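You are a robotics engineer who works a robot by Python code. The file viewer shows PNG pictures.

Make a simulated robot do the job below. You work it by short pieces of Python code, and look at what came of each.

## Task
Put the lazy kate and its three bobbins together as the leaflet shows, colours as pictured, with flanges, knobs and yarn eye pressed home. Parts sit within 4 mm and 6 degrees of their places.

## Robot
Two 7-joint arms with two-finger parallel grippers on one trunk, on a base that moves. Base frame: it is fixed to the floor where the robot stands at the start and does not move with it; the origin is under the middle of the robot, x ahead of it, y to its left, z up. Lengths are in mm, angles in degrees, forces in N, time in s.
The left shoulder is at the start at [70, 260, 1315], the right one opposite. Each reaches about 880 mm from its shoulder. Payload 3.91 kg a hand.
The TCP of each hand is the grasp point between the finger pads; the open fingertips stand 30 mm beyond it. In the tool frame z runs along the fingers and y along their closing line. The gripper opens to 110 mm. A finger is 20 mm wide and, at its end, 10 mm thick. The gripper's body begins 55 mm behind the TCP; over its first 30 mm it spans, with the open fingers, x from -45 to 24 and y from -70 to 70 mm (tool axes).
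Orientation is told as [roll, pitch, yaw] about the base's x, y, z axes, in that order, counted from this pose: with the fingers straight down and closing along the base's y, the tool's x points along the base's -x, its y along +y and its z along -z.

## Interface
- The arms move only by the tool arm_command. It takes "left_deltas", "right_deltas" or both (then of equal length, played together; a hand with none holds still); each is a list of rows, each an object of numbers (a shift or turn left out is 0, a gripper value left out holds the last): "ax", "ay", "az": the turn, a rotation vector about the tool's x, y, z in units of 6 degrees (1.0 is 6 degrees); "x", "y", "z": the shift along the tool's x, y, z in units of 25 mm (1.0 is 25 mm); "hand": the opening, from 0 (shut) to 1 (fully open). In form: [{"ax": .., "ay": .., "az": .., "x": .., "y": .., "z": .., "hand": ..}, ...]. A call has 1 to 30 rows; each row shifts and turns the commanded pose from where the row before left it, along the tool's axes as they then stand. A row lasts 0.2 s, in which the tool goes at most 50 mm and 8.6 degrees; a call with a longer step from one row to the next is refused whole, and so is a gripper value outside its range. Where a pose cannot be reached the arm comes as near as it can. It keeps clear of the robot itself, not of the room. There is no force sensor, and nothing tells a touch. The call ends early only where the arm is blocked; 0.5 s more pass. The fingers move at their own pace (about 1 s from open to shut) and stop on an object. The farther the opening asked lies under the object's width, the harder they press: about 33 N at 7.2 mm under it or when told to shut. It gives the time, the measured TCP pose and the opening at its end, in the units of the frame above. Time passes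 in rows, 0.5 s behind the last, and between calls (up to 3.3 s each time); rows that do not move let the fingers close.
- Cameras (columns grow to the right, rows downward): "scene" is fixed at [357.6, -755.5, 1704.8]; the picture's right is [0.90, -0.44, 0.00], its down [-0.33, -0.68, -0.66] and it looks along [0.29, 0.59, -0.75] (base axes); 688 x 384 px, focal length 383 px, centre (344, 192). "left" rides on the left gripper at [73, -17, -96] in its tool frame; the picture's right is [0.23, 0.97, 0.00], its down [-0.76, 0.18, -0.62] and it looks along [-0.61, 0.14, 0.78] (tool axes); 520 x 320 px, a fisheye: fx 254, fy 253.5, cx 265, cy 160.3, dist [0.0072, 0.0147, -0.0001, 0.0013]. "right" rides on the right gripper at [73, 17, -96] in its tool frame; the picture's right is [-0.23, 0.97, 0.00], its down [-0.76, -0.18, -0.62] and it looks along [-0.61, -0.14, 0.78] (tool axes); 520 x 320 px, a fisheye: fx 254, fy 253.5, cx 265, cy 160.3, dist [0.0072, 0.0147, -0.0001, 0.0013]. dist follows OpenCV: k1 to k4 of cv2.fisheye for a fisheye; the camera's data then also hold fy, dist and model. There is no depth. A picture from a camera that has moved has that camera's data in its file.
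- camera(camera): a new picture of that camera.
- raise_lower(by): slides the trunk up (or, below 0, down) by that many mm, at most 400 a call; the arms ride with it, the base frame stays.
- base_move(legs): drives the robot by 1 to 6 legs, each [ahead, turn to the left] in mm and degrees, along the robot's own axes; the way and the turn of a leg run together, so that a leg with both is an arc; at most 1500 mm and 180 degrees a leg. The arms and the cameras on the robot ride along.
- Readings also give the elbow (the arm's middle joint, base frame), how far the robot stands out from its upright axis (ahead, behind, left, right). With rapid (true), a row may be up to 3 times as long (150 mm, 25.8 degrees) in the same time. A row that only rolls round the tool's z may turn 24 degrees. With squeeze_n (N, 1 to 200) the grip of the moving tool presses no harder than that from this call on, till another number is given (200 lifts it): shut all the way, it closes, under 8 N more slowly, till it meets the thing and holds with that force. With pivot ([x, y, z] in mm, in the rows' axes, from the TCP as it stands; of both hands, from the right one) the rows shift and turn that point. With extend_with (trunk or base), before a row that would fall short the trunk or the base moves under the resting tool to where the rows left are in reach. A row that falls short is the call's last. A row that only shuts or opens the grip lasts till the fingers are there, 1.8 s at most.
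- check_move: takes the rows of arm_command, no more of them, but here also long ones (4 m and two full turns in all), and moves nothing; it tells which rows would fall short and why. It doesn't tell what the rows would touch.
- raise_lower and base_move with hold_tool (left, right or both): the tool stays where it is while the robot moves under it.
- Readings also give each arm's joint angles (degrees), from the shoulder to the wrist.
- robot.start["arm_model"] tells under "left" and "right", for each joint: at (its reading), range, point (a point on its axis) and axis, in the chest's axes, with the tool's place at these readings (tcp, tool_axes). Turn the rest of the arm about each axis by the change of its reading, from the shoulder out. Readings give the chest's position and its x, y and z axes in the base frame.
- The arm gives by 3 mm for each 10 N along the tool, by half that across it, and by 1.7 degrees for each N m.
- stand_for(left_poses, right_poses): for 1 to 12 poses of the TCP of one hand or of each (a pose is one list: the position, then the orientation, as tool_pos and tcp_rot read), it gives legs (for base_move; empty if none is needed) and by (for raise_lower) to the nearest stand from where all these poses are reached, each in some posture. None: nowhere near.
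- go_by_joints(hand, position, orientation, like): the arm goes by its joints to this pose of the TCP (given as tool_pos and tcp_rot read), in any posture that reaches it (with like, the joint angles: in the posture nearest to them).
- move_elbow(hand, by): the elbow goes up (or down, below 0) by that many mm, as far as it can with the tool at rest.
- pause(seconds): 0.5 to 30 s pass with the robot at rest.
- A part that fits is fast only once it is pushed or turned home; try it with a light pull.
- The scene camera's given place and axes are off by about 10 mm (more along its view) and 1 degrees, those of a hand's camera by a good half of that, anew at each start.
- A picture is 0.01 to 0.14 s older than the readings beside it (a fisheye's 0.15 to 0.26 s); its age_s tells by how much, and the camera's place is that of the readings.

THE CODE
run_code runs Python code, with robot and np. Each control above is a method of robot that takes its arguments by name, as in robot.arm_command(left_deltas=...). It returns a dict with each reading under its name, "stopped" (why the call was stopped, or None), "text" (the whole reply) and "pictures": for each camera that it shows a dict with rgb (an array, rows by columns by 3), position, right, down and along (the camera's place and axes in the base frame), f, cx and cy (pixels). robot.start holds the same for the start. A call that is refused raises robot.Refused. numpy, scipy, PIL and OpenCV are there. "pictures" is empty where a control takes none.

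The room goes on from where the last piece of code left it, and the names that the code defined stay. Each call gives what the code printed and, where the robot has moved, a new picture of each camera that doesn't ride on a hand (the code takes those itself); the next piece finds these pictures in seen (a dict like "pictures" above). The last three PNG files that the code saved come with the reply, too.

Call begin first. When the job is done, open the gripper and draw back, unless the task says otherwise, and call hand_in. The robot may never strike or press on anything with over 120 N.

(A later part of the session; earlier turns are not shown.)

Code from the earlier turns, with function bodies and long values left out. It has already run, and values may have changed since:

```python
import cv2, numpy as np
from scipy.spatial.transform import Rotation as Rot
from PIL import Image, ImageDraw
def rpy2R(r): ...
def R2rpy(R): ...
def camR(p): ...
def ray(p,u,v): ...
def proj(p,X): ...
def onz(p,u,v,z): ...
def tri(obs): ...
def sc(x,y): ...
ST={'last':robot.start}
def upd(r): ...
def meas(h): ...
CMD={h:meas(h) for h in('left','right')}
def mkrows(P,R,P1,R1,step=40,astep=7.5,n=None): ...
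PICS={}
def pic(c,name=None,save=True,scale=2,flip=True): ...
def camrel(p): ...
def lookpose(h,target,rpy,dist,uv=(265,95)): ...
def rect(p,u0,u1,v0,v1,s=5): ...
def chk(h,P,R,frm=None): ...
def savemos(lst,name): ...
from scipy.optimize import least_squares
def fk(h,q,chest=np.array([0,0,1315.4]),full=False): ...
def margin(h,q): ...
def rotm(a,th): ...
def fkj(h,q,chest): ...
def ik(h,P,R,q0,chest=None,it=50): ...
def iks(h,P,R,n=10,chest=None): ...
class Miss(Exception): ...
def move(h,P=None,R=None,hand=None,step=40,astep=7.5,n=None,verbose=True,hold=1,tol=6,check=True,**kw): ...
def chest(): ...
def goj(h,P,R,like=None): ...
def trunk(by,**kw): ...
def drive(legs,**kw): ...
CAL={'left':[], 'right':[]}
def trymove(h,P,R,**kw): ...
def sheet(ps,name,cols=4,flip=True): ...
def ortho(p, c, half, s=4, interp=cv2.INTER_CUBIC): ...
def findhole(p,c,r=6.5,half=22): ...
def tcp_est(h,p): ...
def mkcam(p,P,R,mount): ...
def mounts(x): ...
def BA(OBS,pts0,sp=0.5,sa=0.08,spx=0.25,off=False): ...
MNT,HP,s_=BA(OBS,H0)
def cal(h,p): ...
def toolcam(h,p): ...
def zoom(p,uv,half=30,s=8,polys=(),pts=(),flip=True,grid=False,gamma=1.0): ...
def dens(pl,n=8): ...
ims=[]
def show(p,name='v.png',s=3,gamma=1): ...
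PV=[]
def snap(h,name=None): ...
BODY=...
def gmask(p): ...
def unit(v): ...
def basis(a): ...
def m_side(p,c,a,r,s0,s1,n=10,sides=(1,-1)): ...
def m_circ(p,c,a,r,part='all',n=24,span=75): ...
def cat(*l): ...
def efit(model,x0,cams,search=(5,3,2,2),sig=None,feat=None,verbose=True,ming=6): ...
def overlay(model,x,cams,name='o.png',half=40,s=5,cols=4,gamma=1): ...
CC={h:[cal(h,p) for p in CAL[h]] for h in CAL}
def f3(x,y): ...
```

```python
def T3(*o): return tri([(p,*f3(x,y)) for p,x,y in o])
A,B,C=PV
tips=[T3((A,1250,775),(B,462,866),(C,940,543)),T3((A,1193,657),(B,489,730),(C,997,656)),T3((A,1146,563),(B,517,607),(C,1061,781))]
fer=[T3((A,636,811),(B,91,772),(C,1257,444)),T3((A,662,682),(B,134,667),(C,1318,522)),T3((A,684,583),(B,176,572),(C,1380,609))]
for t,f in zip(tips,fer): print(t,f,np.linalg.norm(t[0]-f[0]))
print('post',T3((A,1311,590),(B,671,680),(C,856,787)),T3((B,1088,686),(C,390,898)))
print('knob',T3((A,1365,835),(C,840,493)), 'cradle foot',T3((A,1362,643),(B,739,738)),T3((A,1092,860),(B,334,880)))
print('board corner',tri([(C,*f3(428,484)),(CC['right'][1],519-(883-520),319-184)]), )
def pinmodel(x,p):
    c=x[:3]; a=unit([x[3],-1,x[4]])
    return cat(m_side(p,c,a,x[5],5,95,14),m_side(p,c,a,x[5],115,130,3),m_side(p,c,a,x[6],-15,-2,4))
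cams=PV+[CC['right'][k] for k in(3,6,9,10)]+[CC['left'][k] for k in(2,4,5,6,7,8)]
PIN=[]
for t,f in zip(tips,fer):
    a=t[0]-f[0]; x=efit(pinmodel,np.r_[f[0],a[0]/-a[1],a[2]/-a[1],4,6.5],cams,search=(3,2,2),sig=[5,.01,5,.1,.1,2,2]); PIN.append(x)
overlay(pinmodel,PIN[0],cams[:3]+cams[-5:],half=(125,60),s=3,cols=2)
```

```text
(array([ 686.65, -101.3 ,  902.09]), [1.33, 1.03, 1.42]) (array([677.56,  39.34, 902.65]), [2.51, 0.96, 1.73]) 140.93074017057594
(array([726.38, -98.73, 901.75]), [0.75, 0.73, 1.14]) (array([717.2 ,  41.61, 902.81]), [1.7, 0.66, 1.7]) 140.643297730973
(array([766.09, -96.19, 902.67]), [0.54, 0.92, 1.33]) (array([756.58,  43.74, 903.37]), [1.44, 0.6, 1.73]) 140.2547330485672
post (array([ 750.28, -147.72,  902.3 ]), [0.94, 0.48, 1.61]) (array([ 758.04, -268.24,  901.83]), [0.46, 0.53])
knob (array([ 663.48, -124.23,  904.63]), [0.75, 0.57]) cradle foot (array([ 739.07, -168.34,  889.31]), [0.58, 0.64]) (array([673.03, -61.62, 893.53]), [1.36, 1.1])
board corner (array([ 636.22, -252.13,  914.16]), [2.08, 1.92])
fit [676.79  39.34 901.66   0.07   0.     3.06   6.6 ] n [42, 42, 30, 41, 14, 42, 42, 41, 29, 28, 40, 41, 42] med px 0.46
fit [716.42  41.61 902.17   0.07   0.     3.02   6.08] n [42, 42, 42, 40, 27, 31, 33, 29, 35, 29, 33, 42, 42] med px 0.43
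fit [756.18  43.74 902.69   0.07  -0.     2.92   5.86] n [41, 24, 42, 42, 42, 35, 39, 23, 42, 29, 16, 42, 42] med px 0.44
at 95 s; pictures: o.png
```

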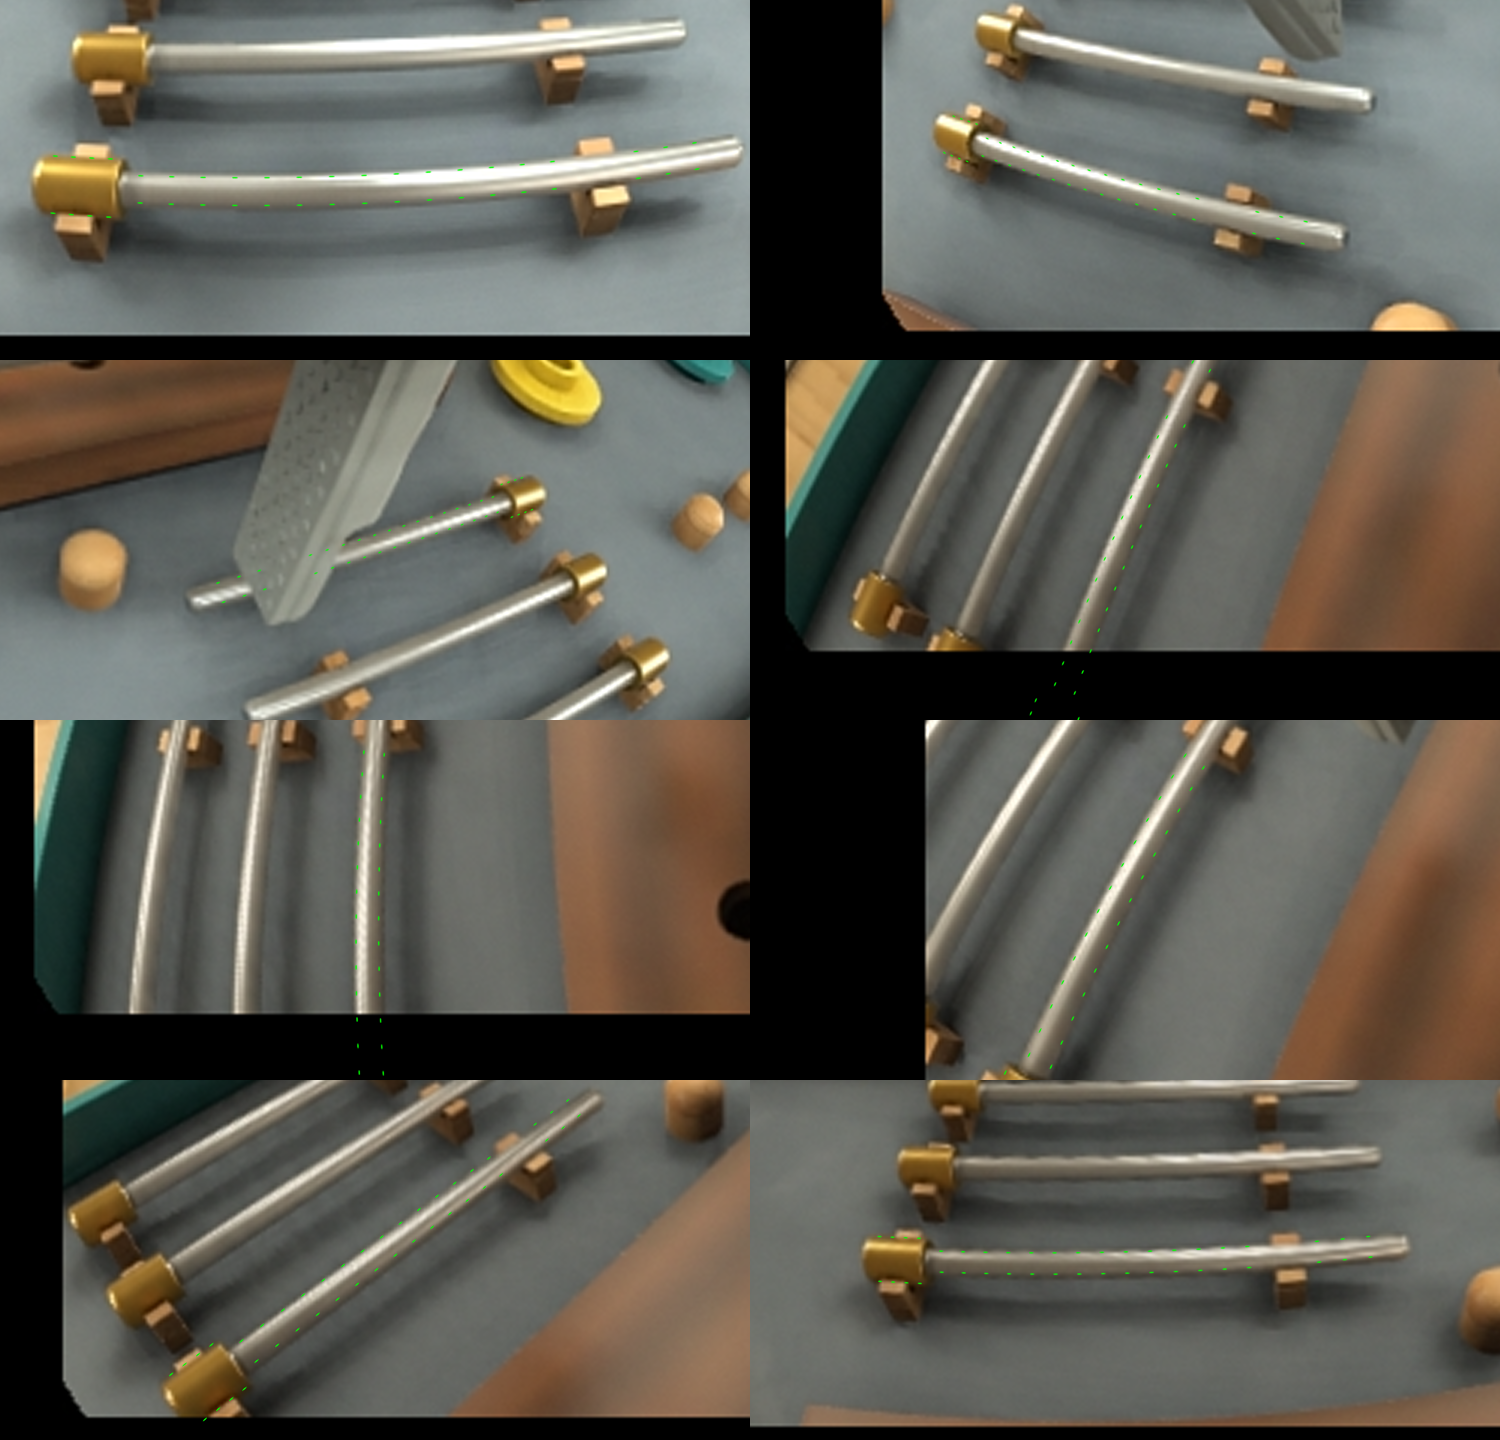

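```python
Z=np.array([0,0,1.])
def knobmodel(x,p):
    c=x[:3]; return cat(m_side(p,c,Z,x[3],2,13,5),m_circ(p,c,Z,x[3],'near',16))
kc=[A,C]+[CC['right'][k] for k in(5,6,7,8,9,10)]+[CC['left'][k] for k in(3,4,7,8,9)]
K3=efit(knobmodel,[663.5,-124,885,9],kc,search=(5,4,3,2),feat=lambda im:im[...,0]-im[...,2])
overlay(knobmodel,K3,kc[:12],half=28,s=7)
```

```text
fit [ 663.38 -125.04  887.7     9.87] n [18, 18, 18, 18, 18, 18, 18, 18, 17, 17, 18, 17, 16] med px 0.45
at 95 s; pictures: o.png
```

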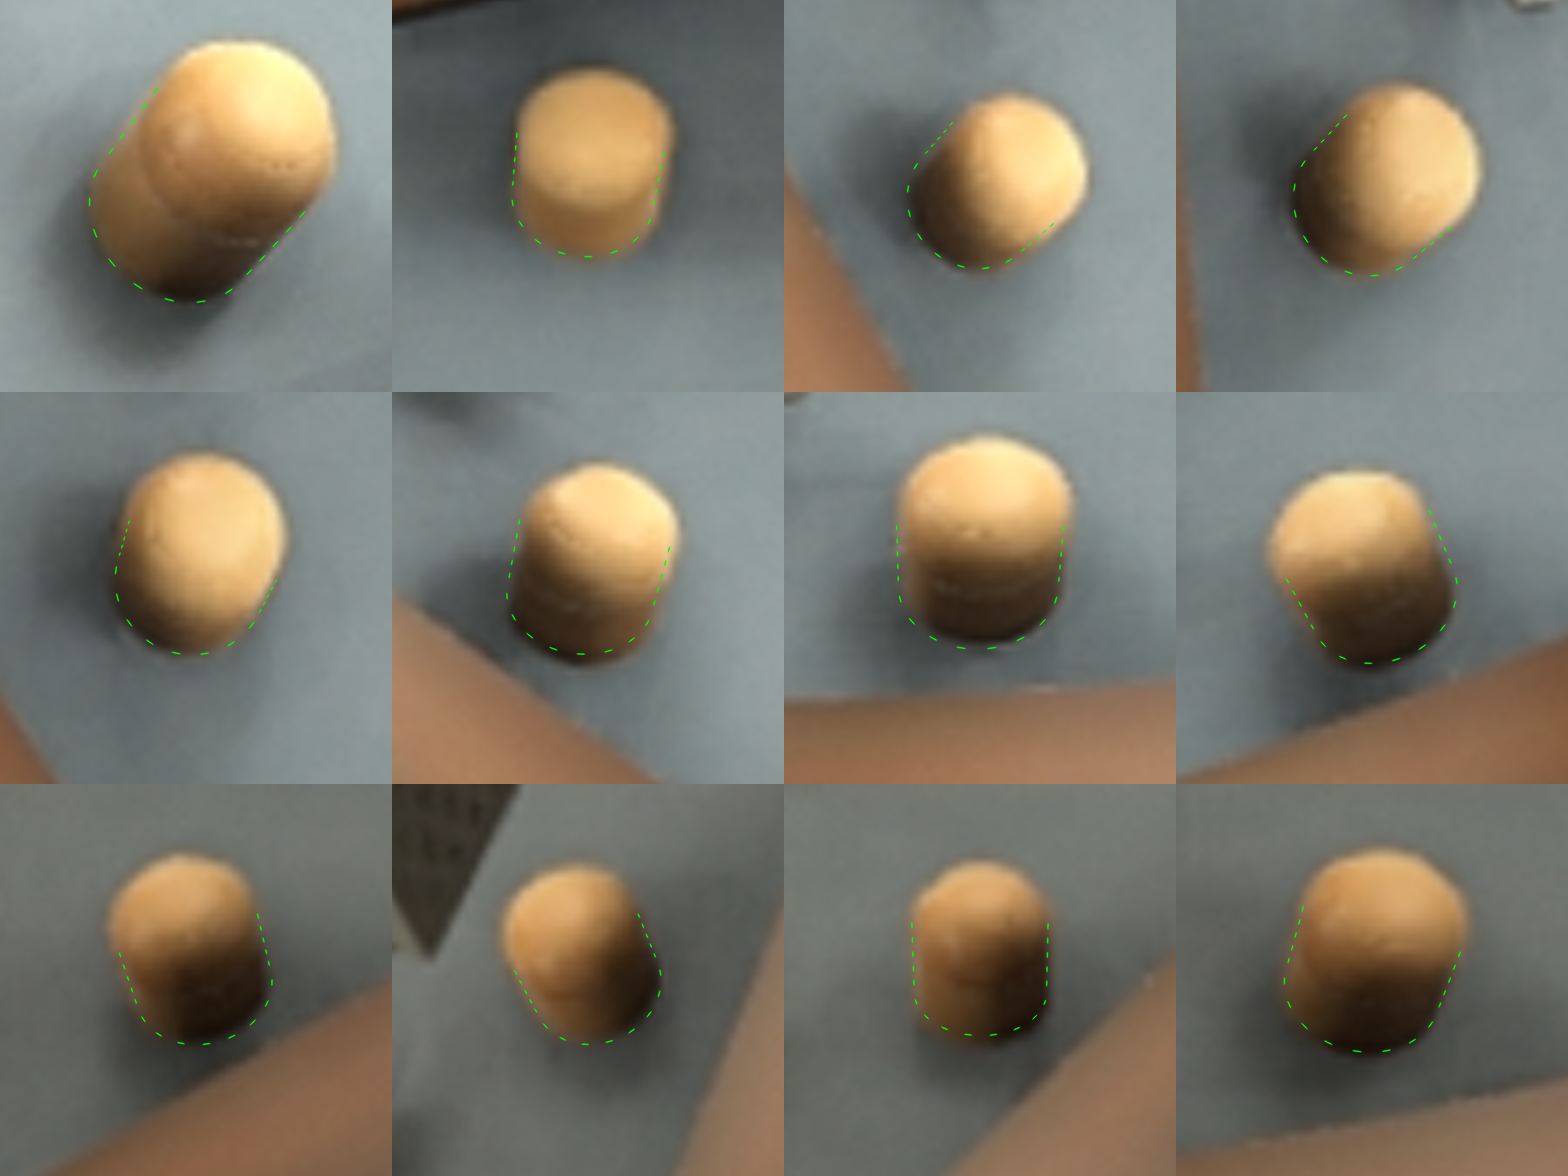

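```python
FLOOR=887.8; BT=915.7
def Rtool(z,x): z=unit(z); x=np.array(x,float); x=unit(x-z*(x@z)); return np.c_[x,np.cross(z,x),z]
PA=unit([0.066,-1,0])   # ferrule -> tip
def rodgrasp(Pg,ax,a,d):
    a=np.radians(a); z=-ax*np.sin(a)-Z*np.cos(a); R=Rtool(z,-ax); return Pg-z*d,R
def upR(a,az): return rpy2R([0,-(90-a),az])
for cz in (1335,1280):
  c=np.array([108,-92,cz])
  for i in range(3):
    for a in(25,35):
        P,R=rodgrasp(PIN[i][:3]+PA*55,PA,a,22)
        q,e=ik('right',P,R,[80,-10,-120,40,-30,40,80],c); print(cz,i,a,P,R2rpy(R),q.round(0),round(e,1))
for hp in HP:
    for az in(0,20,40):
        R=upR(35,az); P=hp+[0,0,60]-R[:,2]*22
        q,e=ik('right',P,R,[80,10,-110,100,-30,-60,100],chest()); print(hp,az,q.round(0),round(e,1),fkj('right',q,chest())[3][[3,5]].ravel().round())
```

```text
1335 0 25 [681.03 -24.82 921.6 ] [  0.    25.   -86.22] [  72.   -2.  -90.   53.  -60.    2. -133.] 0.0
1335 0 35 [681.24 -28.13 919.68] [ -0.    35.   -86.22] [  67.    3.  -85.   56.  -55.    5. -137.] 0.0
1335 1 25 [720.66 -22.55 922.11] [  0.    25.   -86.22] [  77.  -10. -107.   36.  -52.   21. -131.] 0.0
1335 1 35 [720.87 -25.86 920.19] [ -0.    35.   -86.22] [  72.   -4.  -97.   39.  -50.   20. -138.] 0.0
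1335 2 25 [760.42 -20.42 922.63] [  0.    25.   -86.22] [  77.  -19. -144.   20.  -22.   50. -103.] 0.0
1335 2 35 [760.64 -23.73 920.71] [ -0.    35.   -86.22] [  76.  -12. -131.   25.  -22.   46. -112.] 0.0
1280 0 25 [681.03 -24.82 921.6 ] [  0.    25.   -86.22] [  78.    0.  -93.   61.  -61.    5. -124.] 0.0
1280 0 35 [681.24 -28.13 919.68] [ -0.    35.   -86.22] [  73.    6.  -85.   65.  -57.    5. -129.] 0.0
1280 1 25 [720.66 -22.55 922.11] [  0.    25.   -86.22] [  80.   -6.  -97.   44.  -61.   15. -132.] 0.0
1280 1 35 [720.87 -25.86 920.19] [ -0.    35.   -86.22] [  76.   -0.  -89.   48.  -57.   14. -136.] 0.0
1280 2 25 [760.42 -20.42 922.63] [  0.    25.   -86.22] [  85.  -15. -129.   31.  -37.   42. -114.] 0.0
1280 2 35 [760.64 -23.73 920.71] [ -0.    35.   -86.22] [  82.   -8. -117.   35.  -38.   38. -122.] 0.0
[577.41  -3.82 915.92] 0 [  47.   -3.  -86.  103.  -30. -108.  114.] 0.0 [ 453. -302. 1073.  404.   -4. 1098.]
[577.41  -3.82 915.92] 20 [ 53.   5. -89. 111. -40. -90. 117.] 0.0 [ 482. -353. 1102.  414.  -63. 1098.]
[577.41  -3.82 915.92] 40 [  65.   13. -106.  115.   -8.  -67.   92.] 0.0 [ 516. -410. 1166.  444. -115. 1098.]
[ 584.07 -103.78  915.69] 0 [  44.   12.  -81.  118.  -34. -106.  114.] 0.0 [ 443. -401. 1062.  410. -104. 1097.]
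[ 584.07 -103.78  915.69] 20 [ 61.  20. -99. 123. -34. -86. 121.] 0.0 [ 497. -450. 1149.  421. -163. 1097.]
[ 584.07 -103.78  915.69] 40 [  63.   30. -107.  124.    4.  -60.   77.] 0.0 [ 479. -517. 1168.  451. -215. 1097.]
[ 590.82 -203.94  915.53] 0 [ 45.  28. -80. 127. -35. -99. 116.] 0.0 [ 427. -504. 1088.  417. -204. 1097.]
[ 590.82 -203.94  915.53] 20 [  90.    5. -138.  130.  -73.  -82. -154.] 0.0 [ 557. -363. 1309.  428. -263. 1097.]
[ 590.82 -203.94  915.53] 40 [  64.   47. -109.  127.    7.  -47.   71.] 0.0 [ 425. -607. 1199.  458. -316. 1097.]
[ 524.32 -157.94  915.67] 0 [  37.   19.  -80.  131.  -39. -114.  117.] 0.0 [ 403. -446. 1040.  351. -158. 1097.]
[ 524.32 -157.94  915.67] 20 [ 55.  26. -97. 136. -45. -94. 129.] 0.0 [ 466. -491. 1125.  361. -217. 1097.]
[ 524.32 -157.94  915.67] 40 [  49.   40. -106.  135.   29.  -61.   44.] 0.0 [ 404. -572. 1120.  391. -270. 1097.]
at 95 s; pictures: none, as the robot has not moved
```

```python
def roll(h,deg,**kw):
    # pure roll about tool z
    n=int(np.ceil(abs(deg)/20)); rows=[dict(az=float(deg/n/6))]*n
    c=robot.check_move(**{h+'_deltas':rows})['text'].split('\n')[0]
    if not c.startswith('every'): raise Miss(c)
    r=upd(robot.arm_command(**{h+'_deltas':rows}))
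    P,R=CMD[h]; CMD[h]=(P,R@rotm([0,0,1],np.radians(deg)))
    print(h,'roll',meas(h)[0],r[h+'_tcp_rot'],np.round(r[h+'_joint angles']))
    if r['stopped'] or 'short' in r['text']: CMD[h]=meas(h); raise Miss(r['text'])
def grip(h,w,sq=None,wait=0):
    kw={} if sq is None else dict(squeeze_n=sq)
    r=upd(robot.arm_command(**{h+'_deltas':[dict(hand=float(w/110))]+[dict(x=0.)]*wait},**kw))
    print(h,'opening',r[h+'_opening'],'pos',meas(h)[0],'err',meas(h)[0]-CMD[h][0],r['stopped'] or ''); return r[h+'_opening']
move('right',[680,-120,1040],hand=24)
roll('right',-90)
Pg,Rg=rodgrasp(PIN[0][:3]+PA*52,PA,35,22)
move('right',Pg+[0,0,45],Rg,hold=3)
p=snap('right','pg0')
show(p,'a.png')
overlay(pinmodel,PIN[0],[p],half=(90,100),s=5)
```

```text
right t 96.0 pos [ 681.  -119.2 1042.2] err [1.  0.8 2.2] aerr [-0.  -0.3 -0.1] open 23.6 q [ 103   -4 -122   74  -61   20  -10]
right roll [ 681.3 -118.4 1040.2] [0.2, 0.0, -89.8] [ 106.   -5. -128.   76.  -55.   24.  -97.]
right t 99.1 pos [681.9 -23.8 966.4] err [0.85 1.34 1.72] aerr [ 0.11 -0.16 -0.09] open 23.6 q [  87    3 -119   70  -28   19 -107]
at 99 s; pictures: scene, a.png, o.png
```

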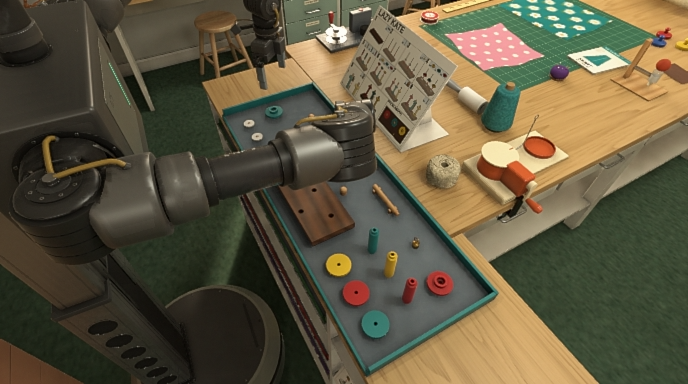

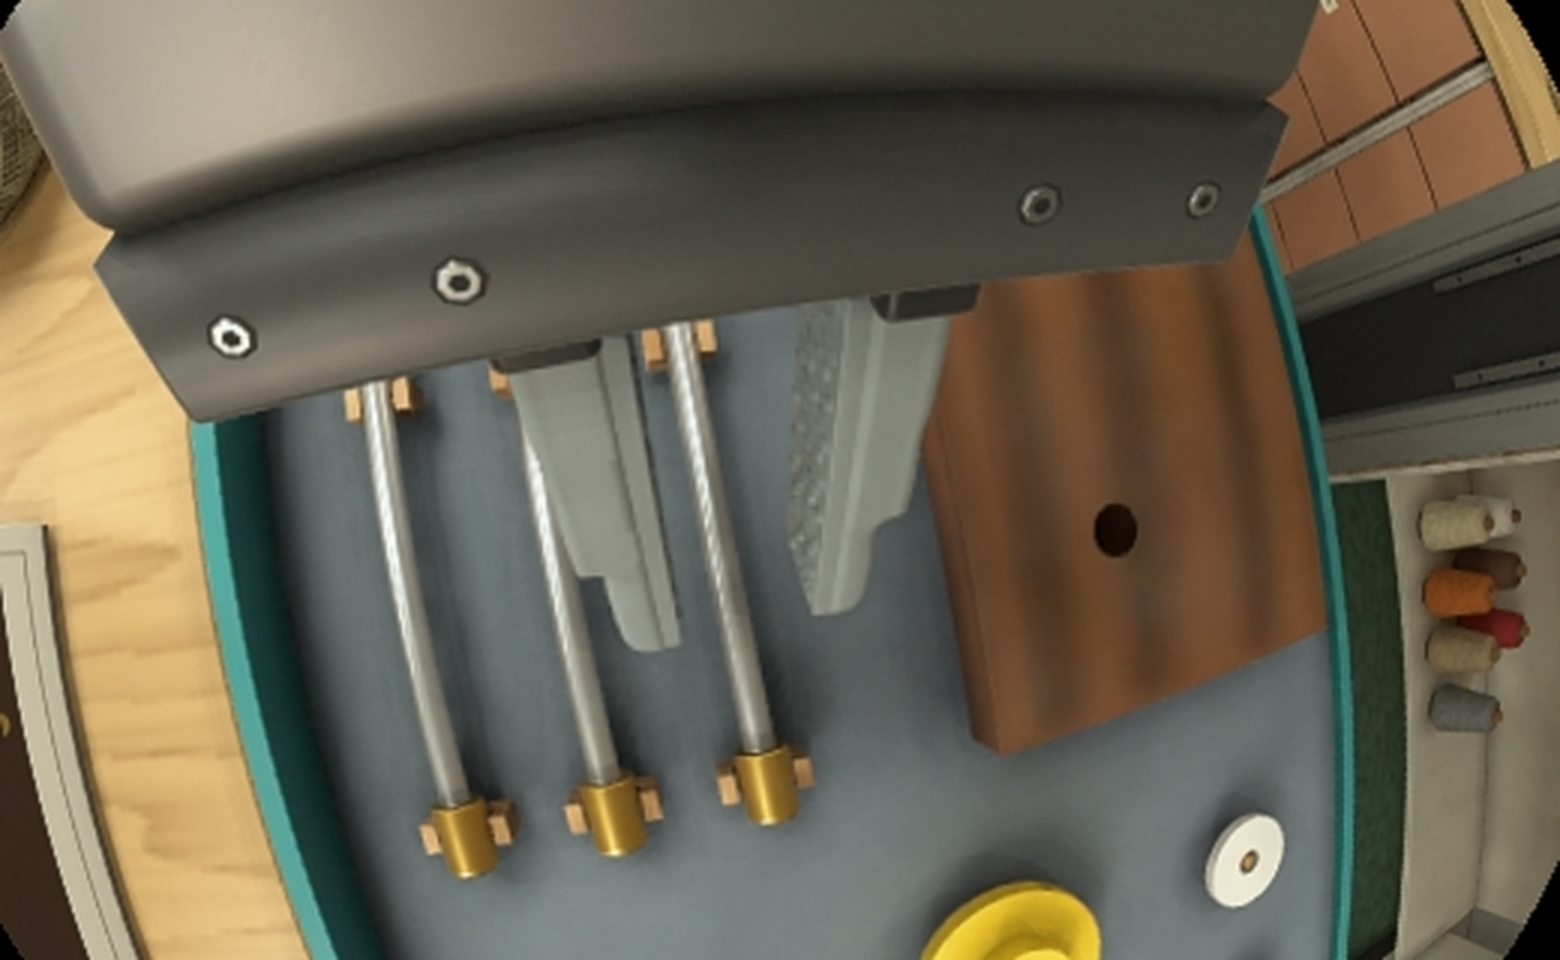

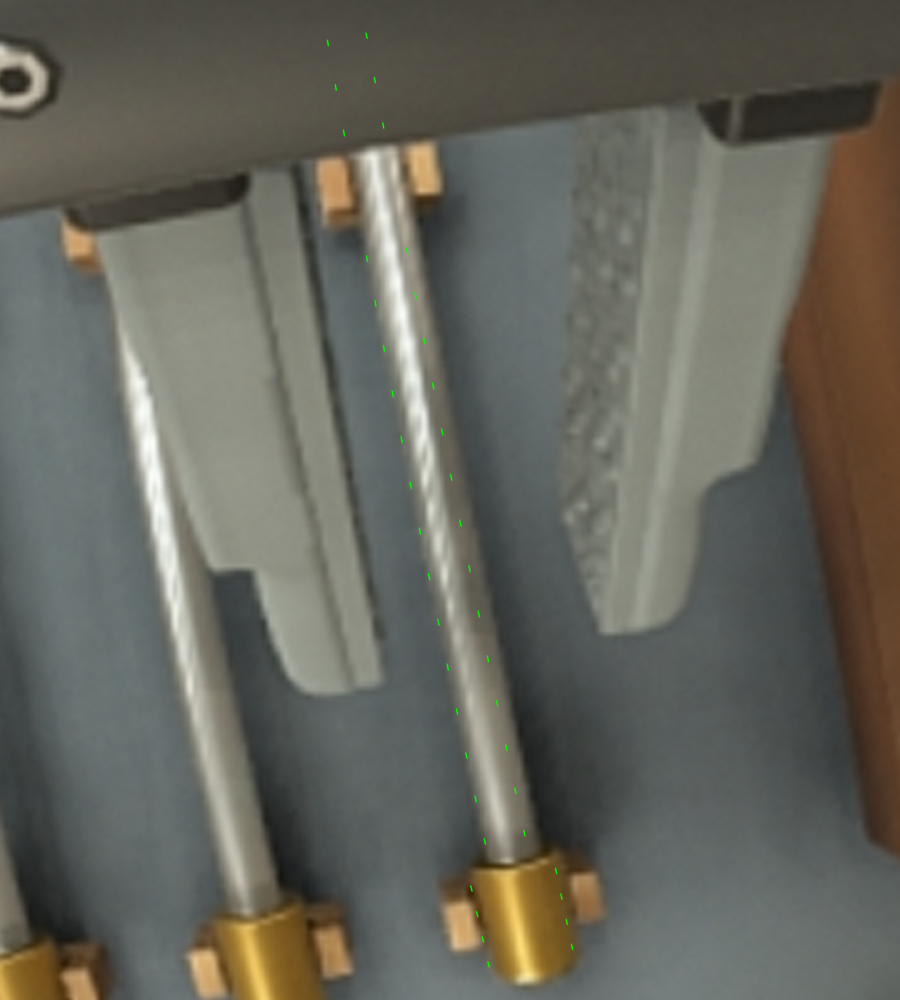

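```python
def sync(h,p,k=0.5):
    P,R=CMD[h]; Pt,Rt=p['T']; e=Pt-P
    if np.linalg.norm(e)>4: print('sync skipped, err',e); return
    CMD[h]=(P+k*e,Rot.from_rotvec(0.6*k*Rot.from_matrix(Rt@R.T).as_rotvec()).as_matrix()@R)
sync('right',p,0.7)
Pg=Pg+[-0.6,0,0]
move('right',Pg+[0,0,8],Rg,step=20,hold=2); sync('right',snap('right'))
move('right',Pg,step=8,hold=2)
p1=snap('right')
grip('right',0); 
p2=snap('right')
move('right',Pg+[0,0,30],step=10); move('right',Pg+[0,0,100],hold=2)
p3=snap('right')
sheet([p1,p2,p3],'sheet.png',3); show(p3,'a.png')
```

```text
right t 100.1 pos [682.2 -25.4 928.4] err [ 1.75 -0.26  0.72] aerr [ 0.11 -0.08 -0.03] open 23.6 q [  82    2 -120   66  -26   19 -109]
right t 100.8 pos [679.9 -25.1 920.2] err [-0.55  0.04  0.52] aerr [ 0.07 -0.05 -0.02] open 23.6 q [  82    2 -121   65  -25   19 -110]
right opening 6.8 pos [680.1 -25.1 920.1] err [-0.35  0.04  0.42] 
right t 102.6 pos [681.3 -25.4 949.5] err [ 0.85 -0.26 -0.18] aerr [ 0.07 -0.05 -0.12] open 6.8 q [  85    3 -119   69  -27   18 -108]
right t 103.8 pos [ 680.2  -25.6 1020.7] err [-0.25 -0.46  1.02] aerr [ 0.07 -0.05 -0.02] open 6.8 q [  92    5 -116   76  -31   19 -104]
at 104 s; pictures: scene, sheet.png, a.png
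```

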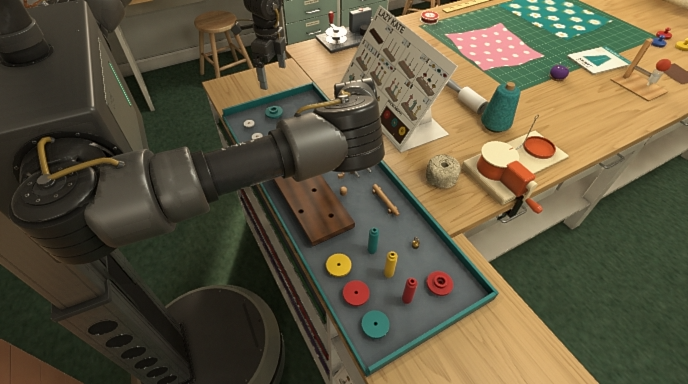

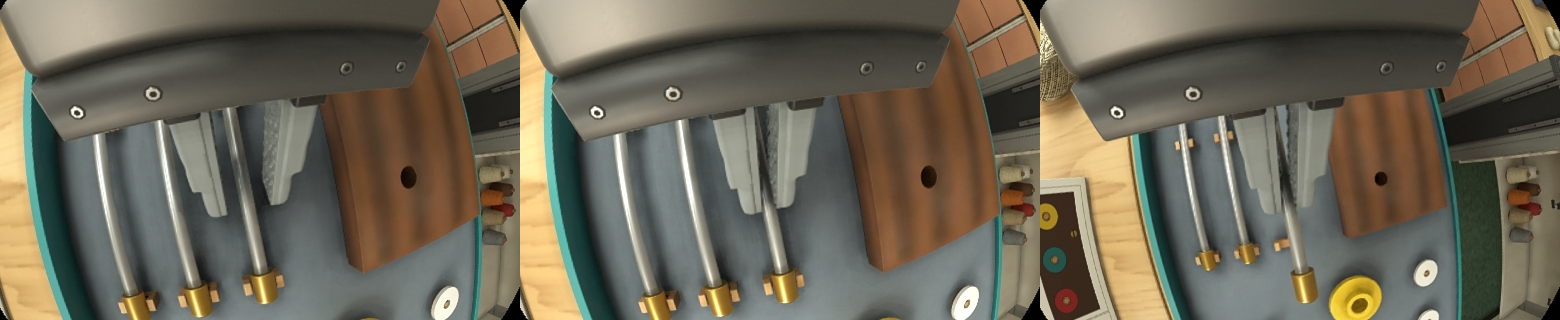

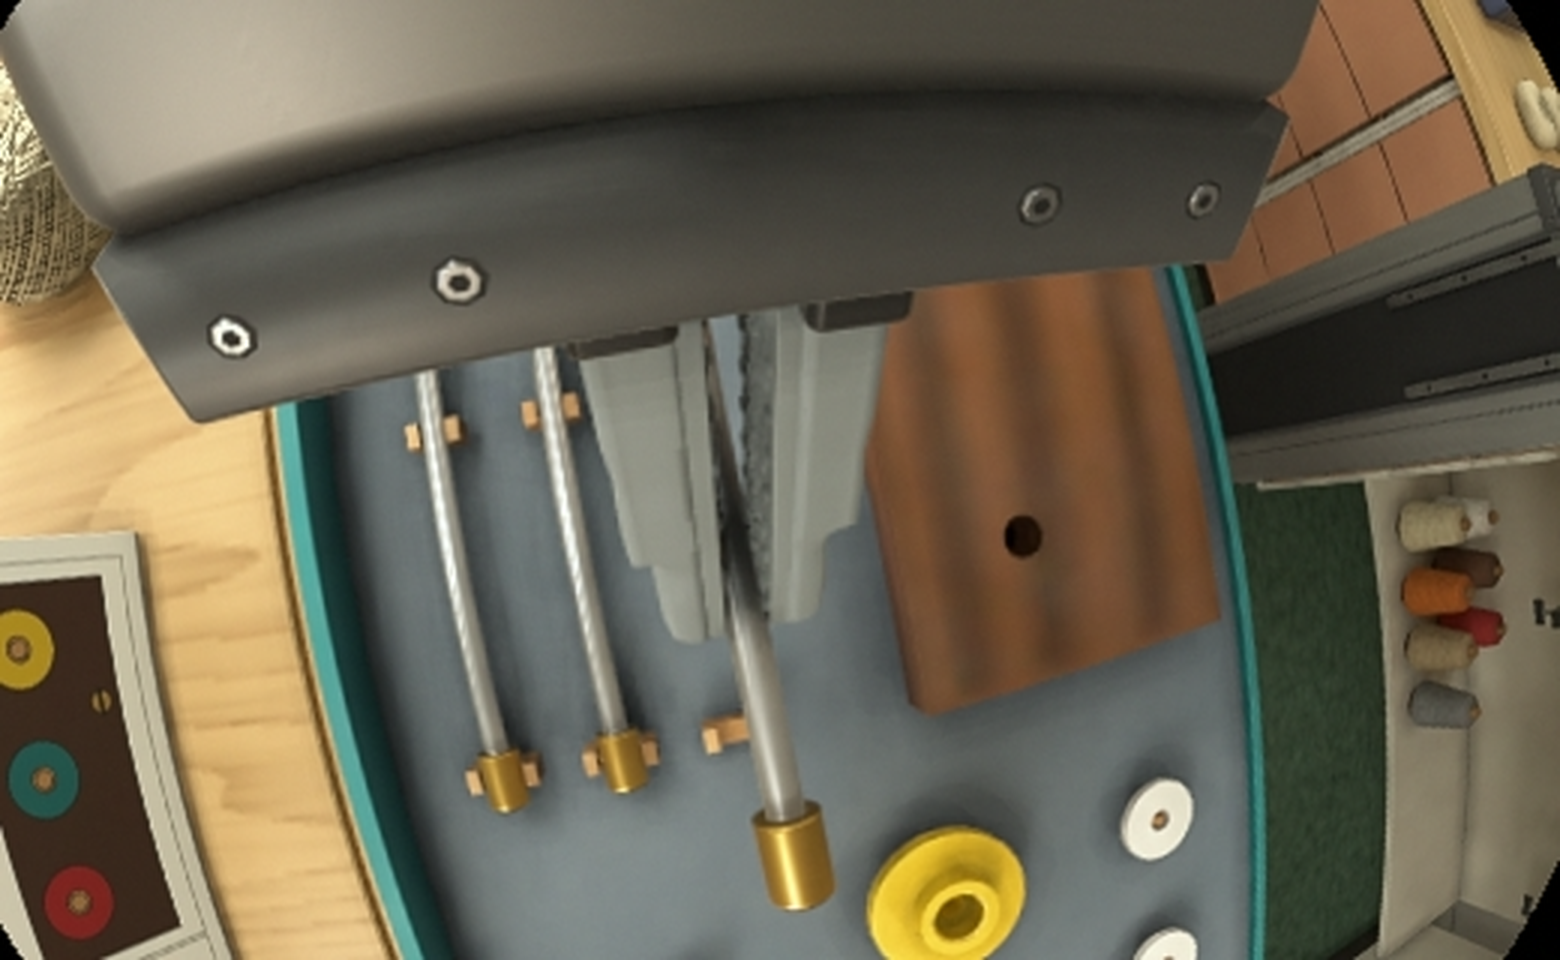

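```python
def intool(p,X,ax=None):
    P,R=p['T']; return (R.T@(X-P)) if ax is None else (R.T@(X-P),R.T@ax)
ft,at=intool(p1,PIN[0][:3],PA); ft[1]=0; at[1]=0; at=unit(at); print(ft,at)
def upright(az=40):
    move('right',[650,-150,1160],[0,0,-86])
    roll('right',(274-az))
    move('right',[640,-130,1160],upR(35,az))
upright()
def place_pose(ft,at,X,R):  # pose that puts tool point ft at X with tool axis at vertical
    w=R@at; rv=np.cross(w,Z); R=Rot.from_rotvec(rv).as_matrix()@R
    return X-R@ft,R
P,R=place_pose(ft,at,HP[0]+[0,0,20+25],upR(35,40))
move('right',P+[0,0,120],R); move('right',P,R,hold=2)
pr=snap('right'); sync('right',pr)
def lookpose(h,target,rpy,dist,uv=(265,80)):
    R=rpy2R(rpy) if np.shape(rpy)==(3,) else rpy; q=mkcam(PICS['leaf0'],np.zeros(3),R,MNT[h]); return np.array(target)-ray(q,*uv)*dist-q['position']
for az in(-50,-70,-90):
    Pl=lookpose('left',HP[0]+[0,0,30],[0,-30,az],230); print(Pl,chk('left',Pl,[0,-30,az]))
show(pr,'a.png')
```

```text
[42.17  0.   52.65] [-0.82  0.   -0.58]
right t 105.6 pos [ 651.3 -148.2 1159.4] err [ 1.3  1.8 -0.6] aerr [-0.11  0.19  0.1 ] open 6.8 q [ 120    2 -122   89  -60   30  -98]
right roll [ 650.  -149.8 1159.3] [0.1, 0.1, 40.0] [ 114.    5. -112.   87.  -72.   25.  132.]
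right t 110.7 pos [ 639.9 -130.8 1159.9] err [-0.1 -0.8 -0.1] aerr [-0.22  0.08 -0.16] open 6.8 q [ 101   28 -105  126  -40  -42  134]
right t 112.3 pos [ 564.1  -16.6 1146.2] err [ 1.11 -0.67  0.51] aerr [-0.22  0.08 -0.16] open 6.8 q [ 99   1 -99 127 -72 -53 173]
right t 113.5 pos [ 564.3  -13.6 1025.2] err [ 1.31  2.33 -0.49] aerr [-0.39  0.19 -0.14] open 6.8 q [  80    7 -111  118  -31  -66  127]
[ 528.74   48.51 1047.08] every row is in reach
[ 549.57   62.   1047.08] every row is in reach
[ 573.77   67.55 1047.08] every row is in reach
at 113 s; pictures: scene, a.png
```

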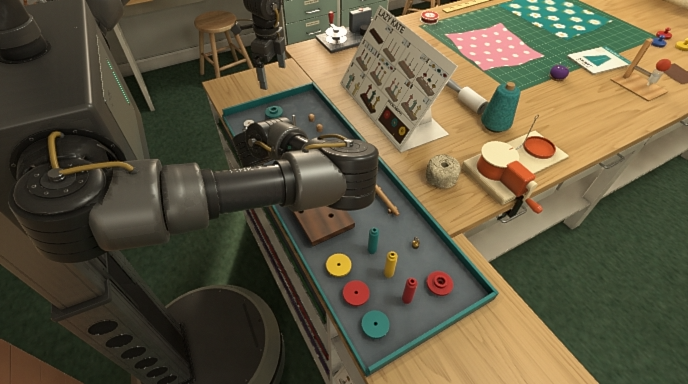

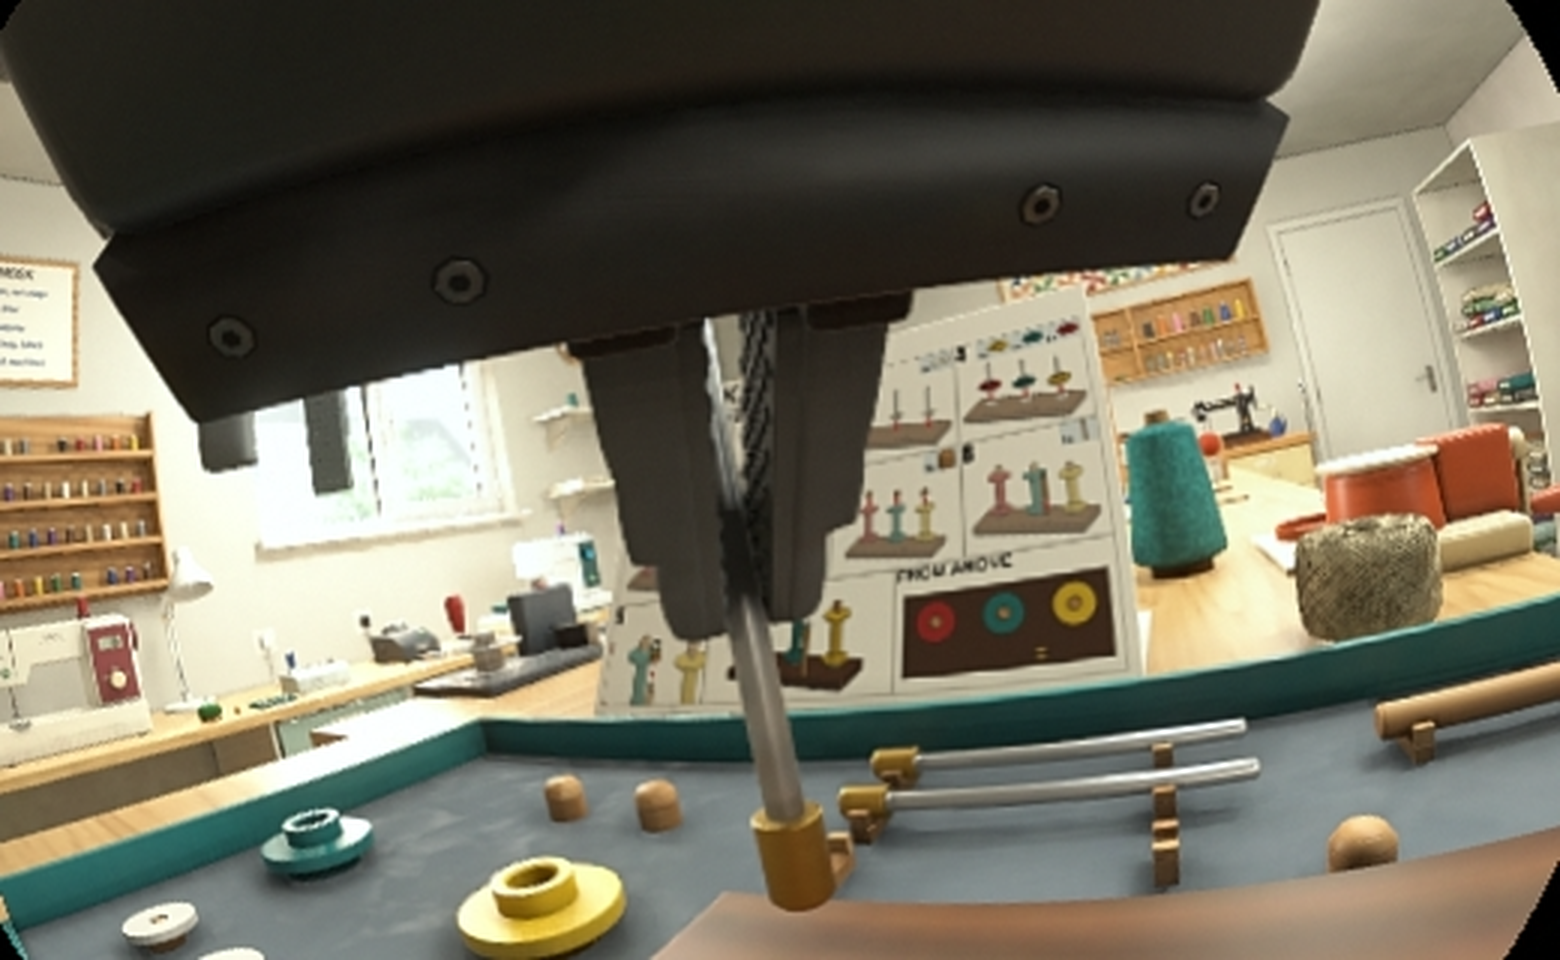

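```python
Pl=lookpose('left',HP[0]+[0,0,30],[0,-40,-85],235); print(Pl)
move('left',Pl+[0,60,30],[0,-40,-85]); move('left',Pl,hold=3)
pl=snap('left'); sync('left',pl); pr=snap('right')
def refine(p,verbose=True):
    obs=[]
    for j,c in enumerate(HP):
        b=findhole(p,c,r=7,half=16)
        if b: obs.append((j,proj(p,b[0]),b[0]-c))
    if not obs: print('no holes'); return p
    def f(d):
        q=dict(p); q['position']=p['position']+d
        return np.r_[np.concatenate([(proj(q,HP[j])-uv)/.25 for j,uv,_ in obs]),d/.7]
    d=least_squares(f,np.zeros(3)).x; q=dict(p); q['position']=p['position']+d
    if verbose: print('refine',[(j,e[:2].round(1).tolist()) for j,_,e in obs],d)
    return q
pl=refine(pl)
def vpin(x,p):
    c=x[:3]; a=unit([x[3],x[4],1]); L=x[7]
    l=[m_side(p,c,a,x[5],5,30,6),m_side(p,c,a,x[6],-L+3,-2,6),m_circ(p,c-a*L,a,x[6]-.5,'near',14,60)]
    if p['h']=='left': l.append(m_side(p,c,a,x[5],85,130,8))
    return cat(*l)
Pt,Rt=pr['T']; c=Pt+Rt@ft; a=Rt@at; print('pred',c,a)
x=efit(vpin,np.r_[c,a[:2]/a[2],4,6.5,20],[pl,pr],search=(4,3,2),sig=[2,2,2,.02,.02,.3,.5,2])
overlay(vpin,x,[pl,pr],half=(60,110),s=5); show(pl,'a.png')
```

```text
[ 565.36   87.66 1035.63]
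left t 115.4 pos [ 566.3  147.8 1067.1] err [0.94 0.14 1.47] aerr [ 0.12 -0.22  0.29] open 109.8 q [  97   60 -114  119  -37   13   65]
left t 116.9 pos [ 567.8   87.1 1035.1] err [ 2.44 -0.56 -0.53] aerr [0.2  0.02 0.3 ] open 109.8 q [  91   52 -112  118  -34    5   69]
refine [(0, [0.1, 0.2]), (3, [-0.1, 0.2])] [-0.07 -0.15  0.01]
pred [578.43  -2.69 960.5 ] [0. 0. 1.]
fit [578.45  -2.77 962.06  -0.    -0.01   3.65   6.72  18.35] n [35, 31] med px 0.31
at 117 s; pictures: scene, o.png, a.png
```

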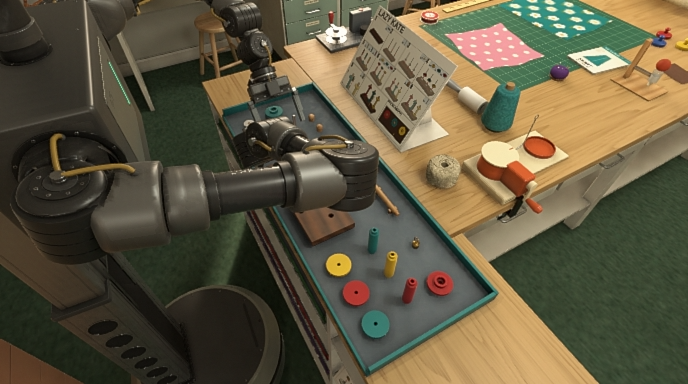

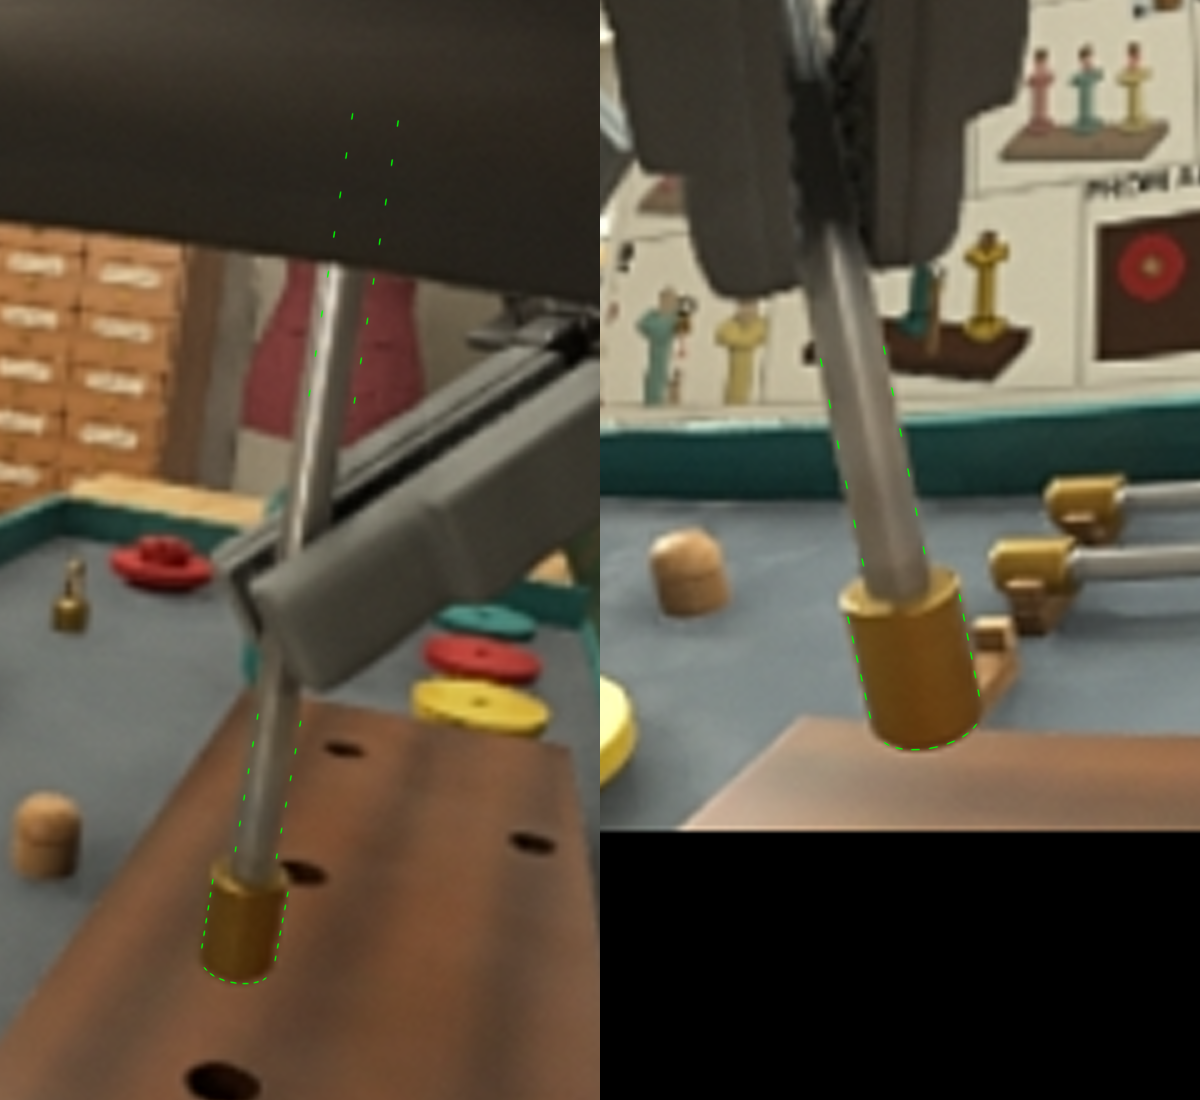

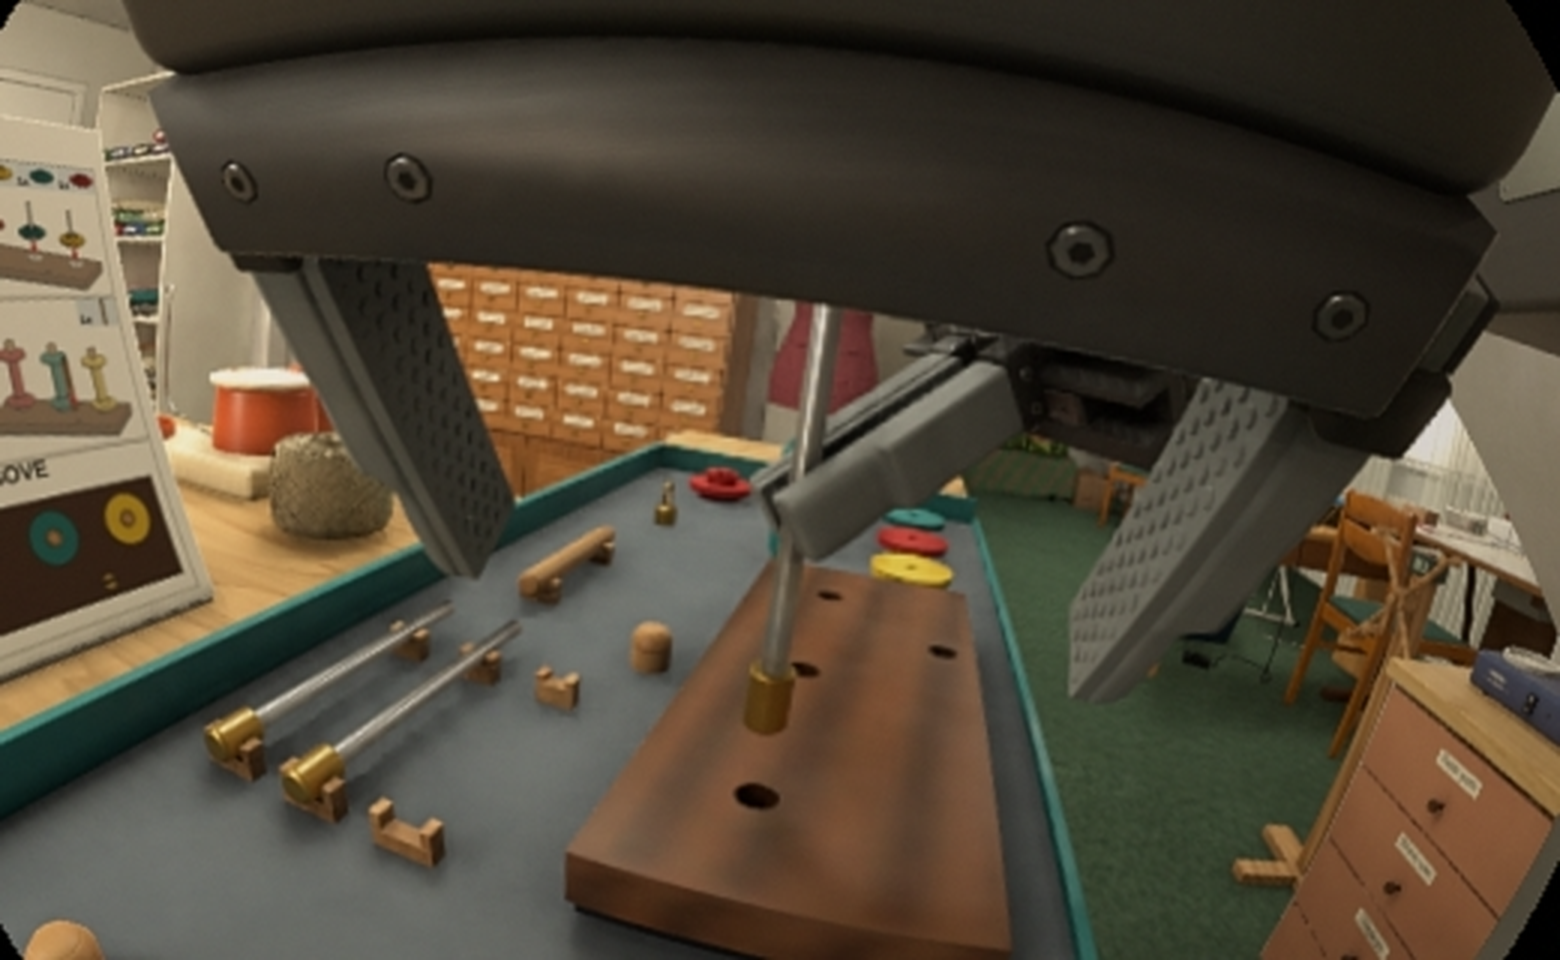

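```python
def rel(h,d,**kw): return move(h,CMD[h][0]+np.array(d,float),**kw)
def measpin(x0,show_=True):
    pl=refine(snap('left')); pr=refine(snap('right'))
    x=efit(vpin,x0,[pl,pr],search=(3,2,2),sig=[2,2,2,.02,.02,.1,.3,.01])
    a=unit([x[3],x[4],1]); bot=x[:3]-a*x[7]
    if show_: overlay(vpin,x,[pl,pr],half=(60,110),s=5)
    return x,bot,pl,pr
bot=x[:3]-unit([x[3],x[4],1])*x[7]
d=HP[0]+[0,0,3]-bot; rel('right',d,step=10,hold=3)
x[:3]+=d
x,bot,pl,pr=measpin(x); print('bottom-hole',bot-HP[0])
```

```text
right t 118.2 pos [ 563.4  -16.4 1001.4] err [ 1.01 -0.16  0.81] aerr [-0.18  0.1  -0.13] open 6.8 q [  79    7 -119  116  -15  -66  117]
refine [(3, [0.3, -0.1])] [-0.25  0.02 -0.01]
refine [(1, [2.4, -0.5])] [-0.67  0.26 -1.09]
fit [577.25  -4.5  936.86  -0.01  -0.01   3.65   6.79  18.35] n [45, 31] med px 0.3
bottom-hole [ 0.03 -0.5   2.59]
at 118 s; pictures: scene, o.png
```

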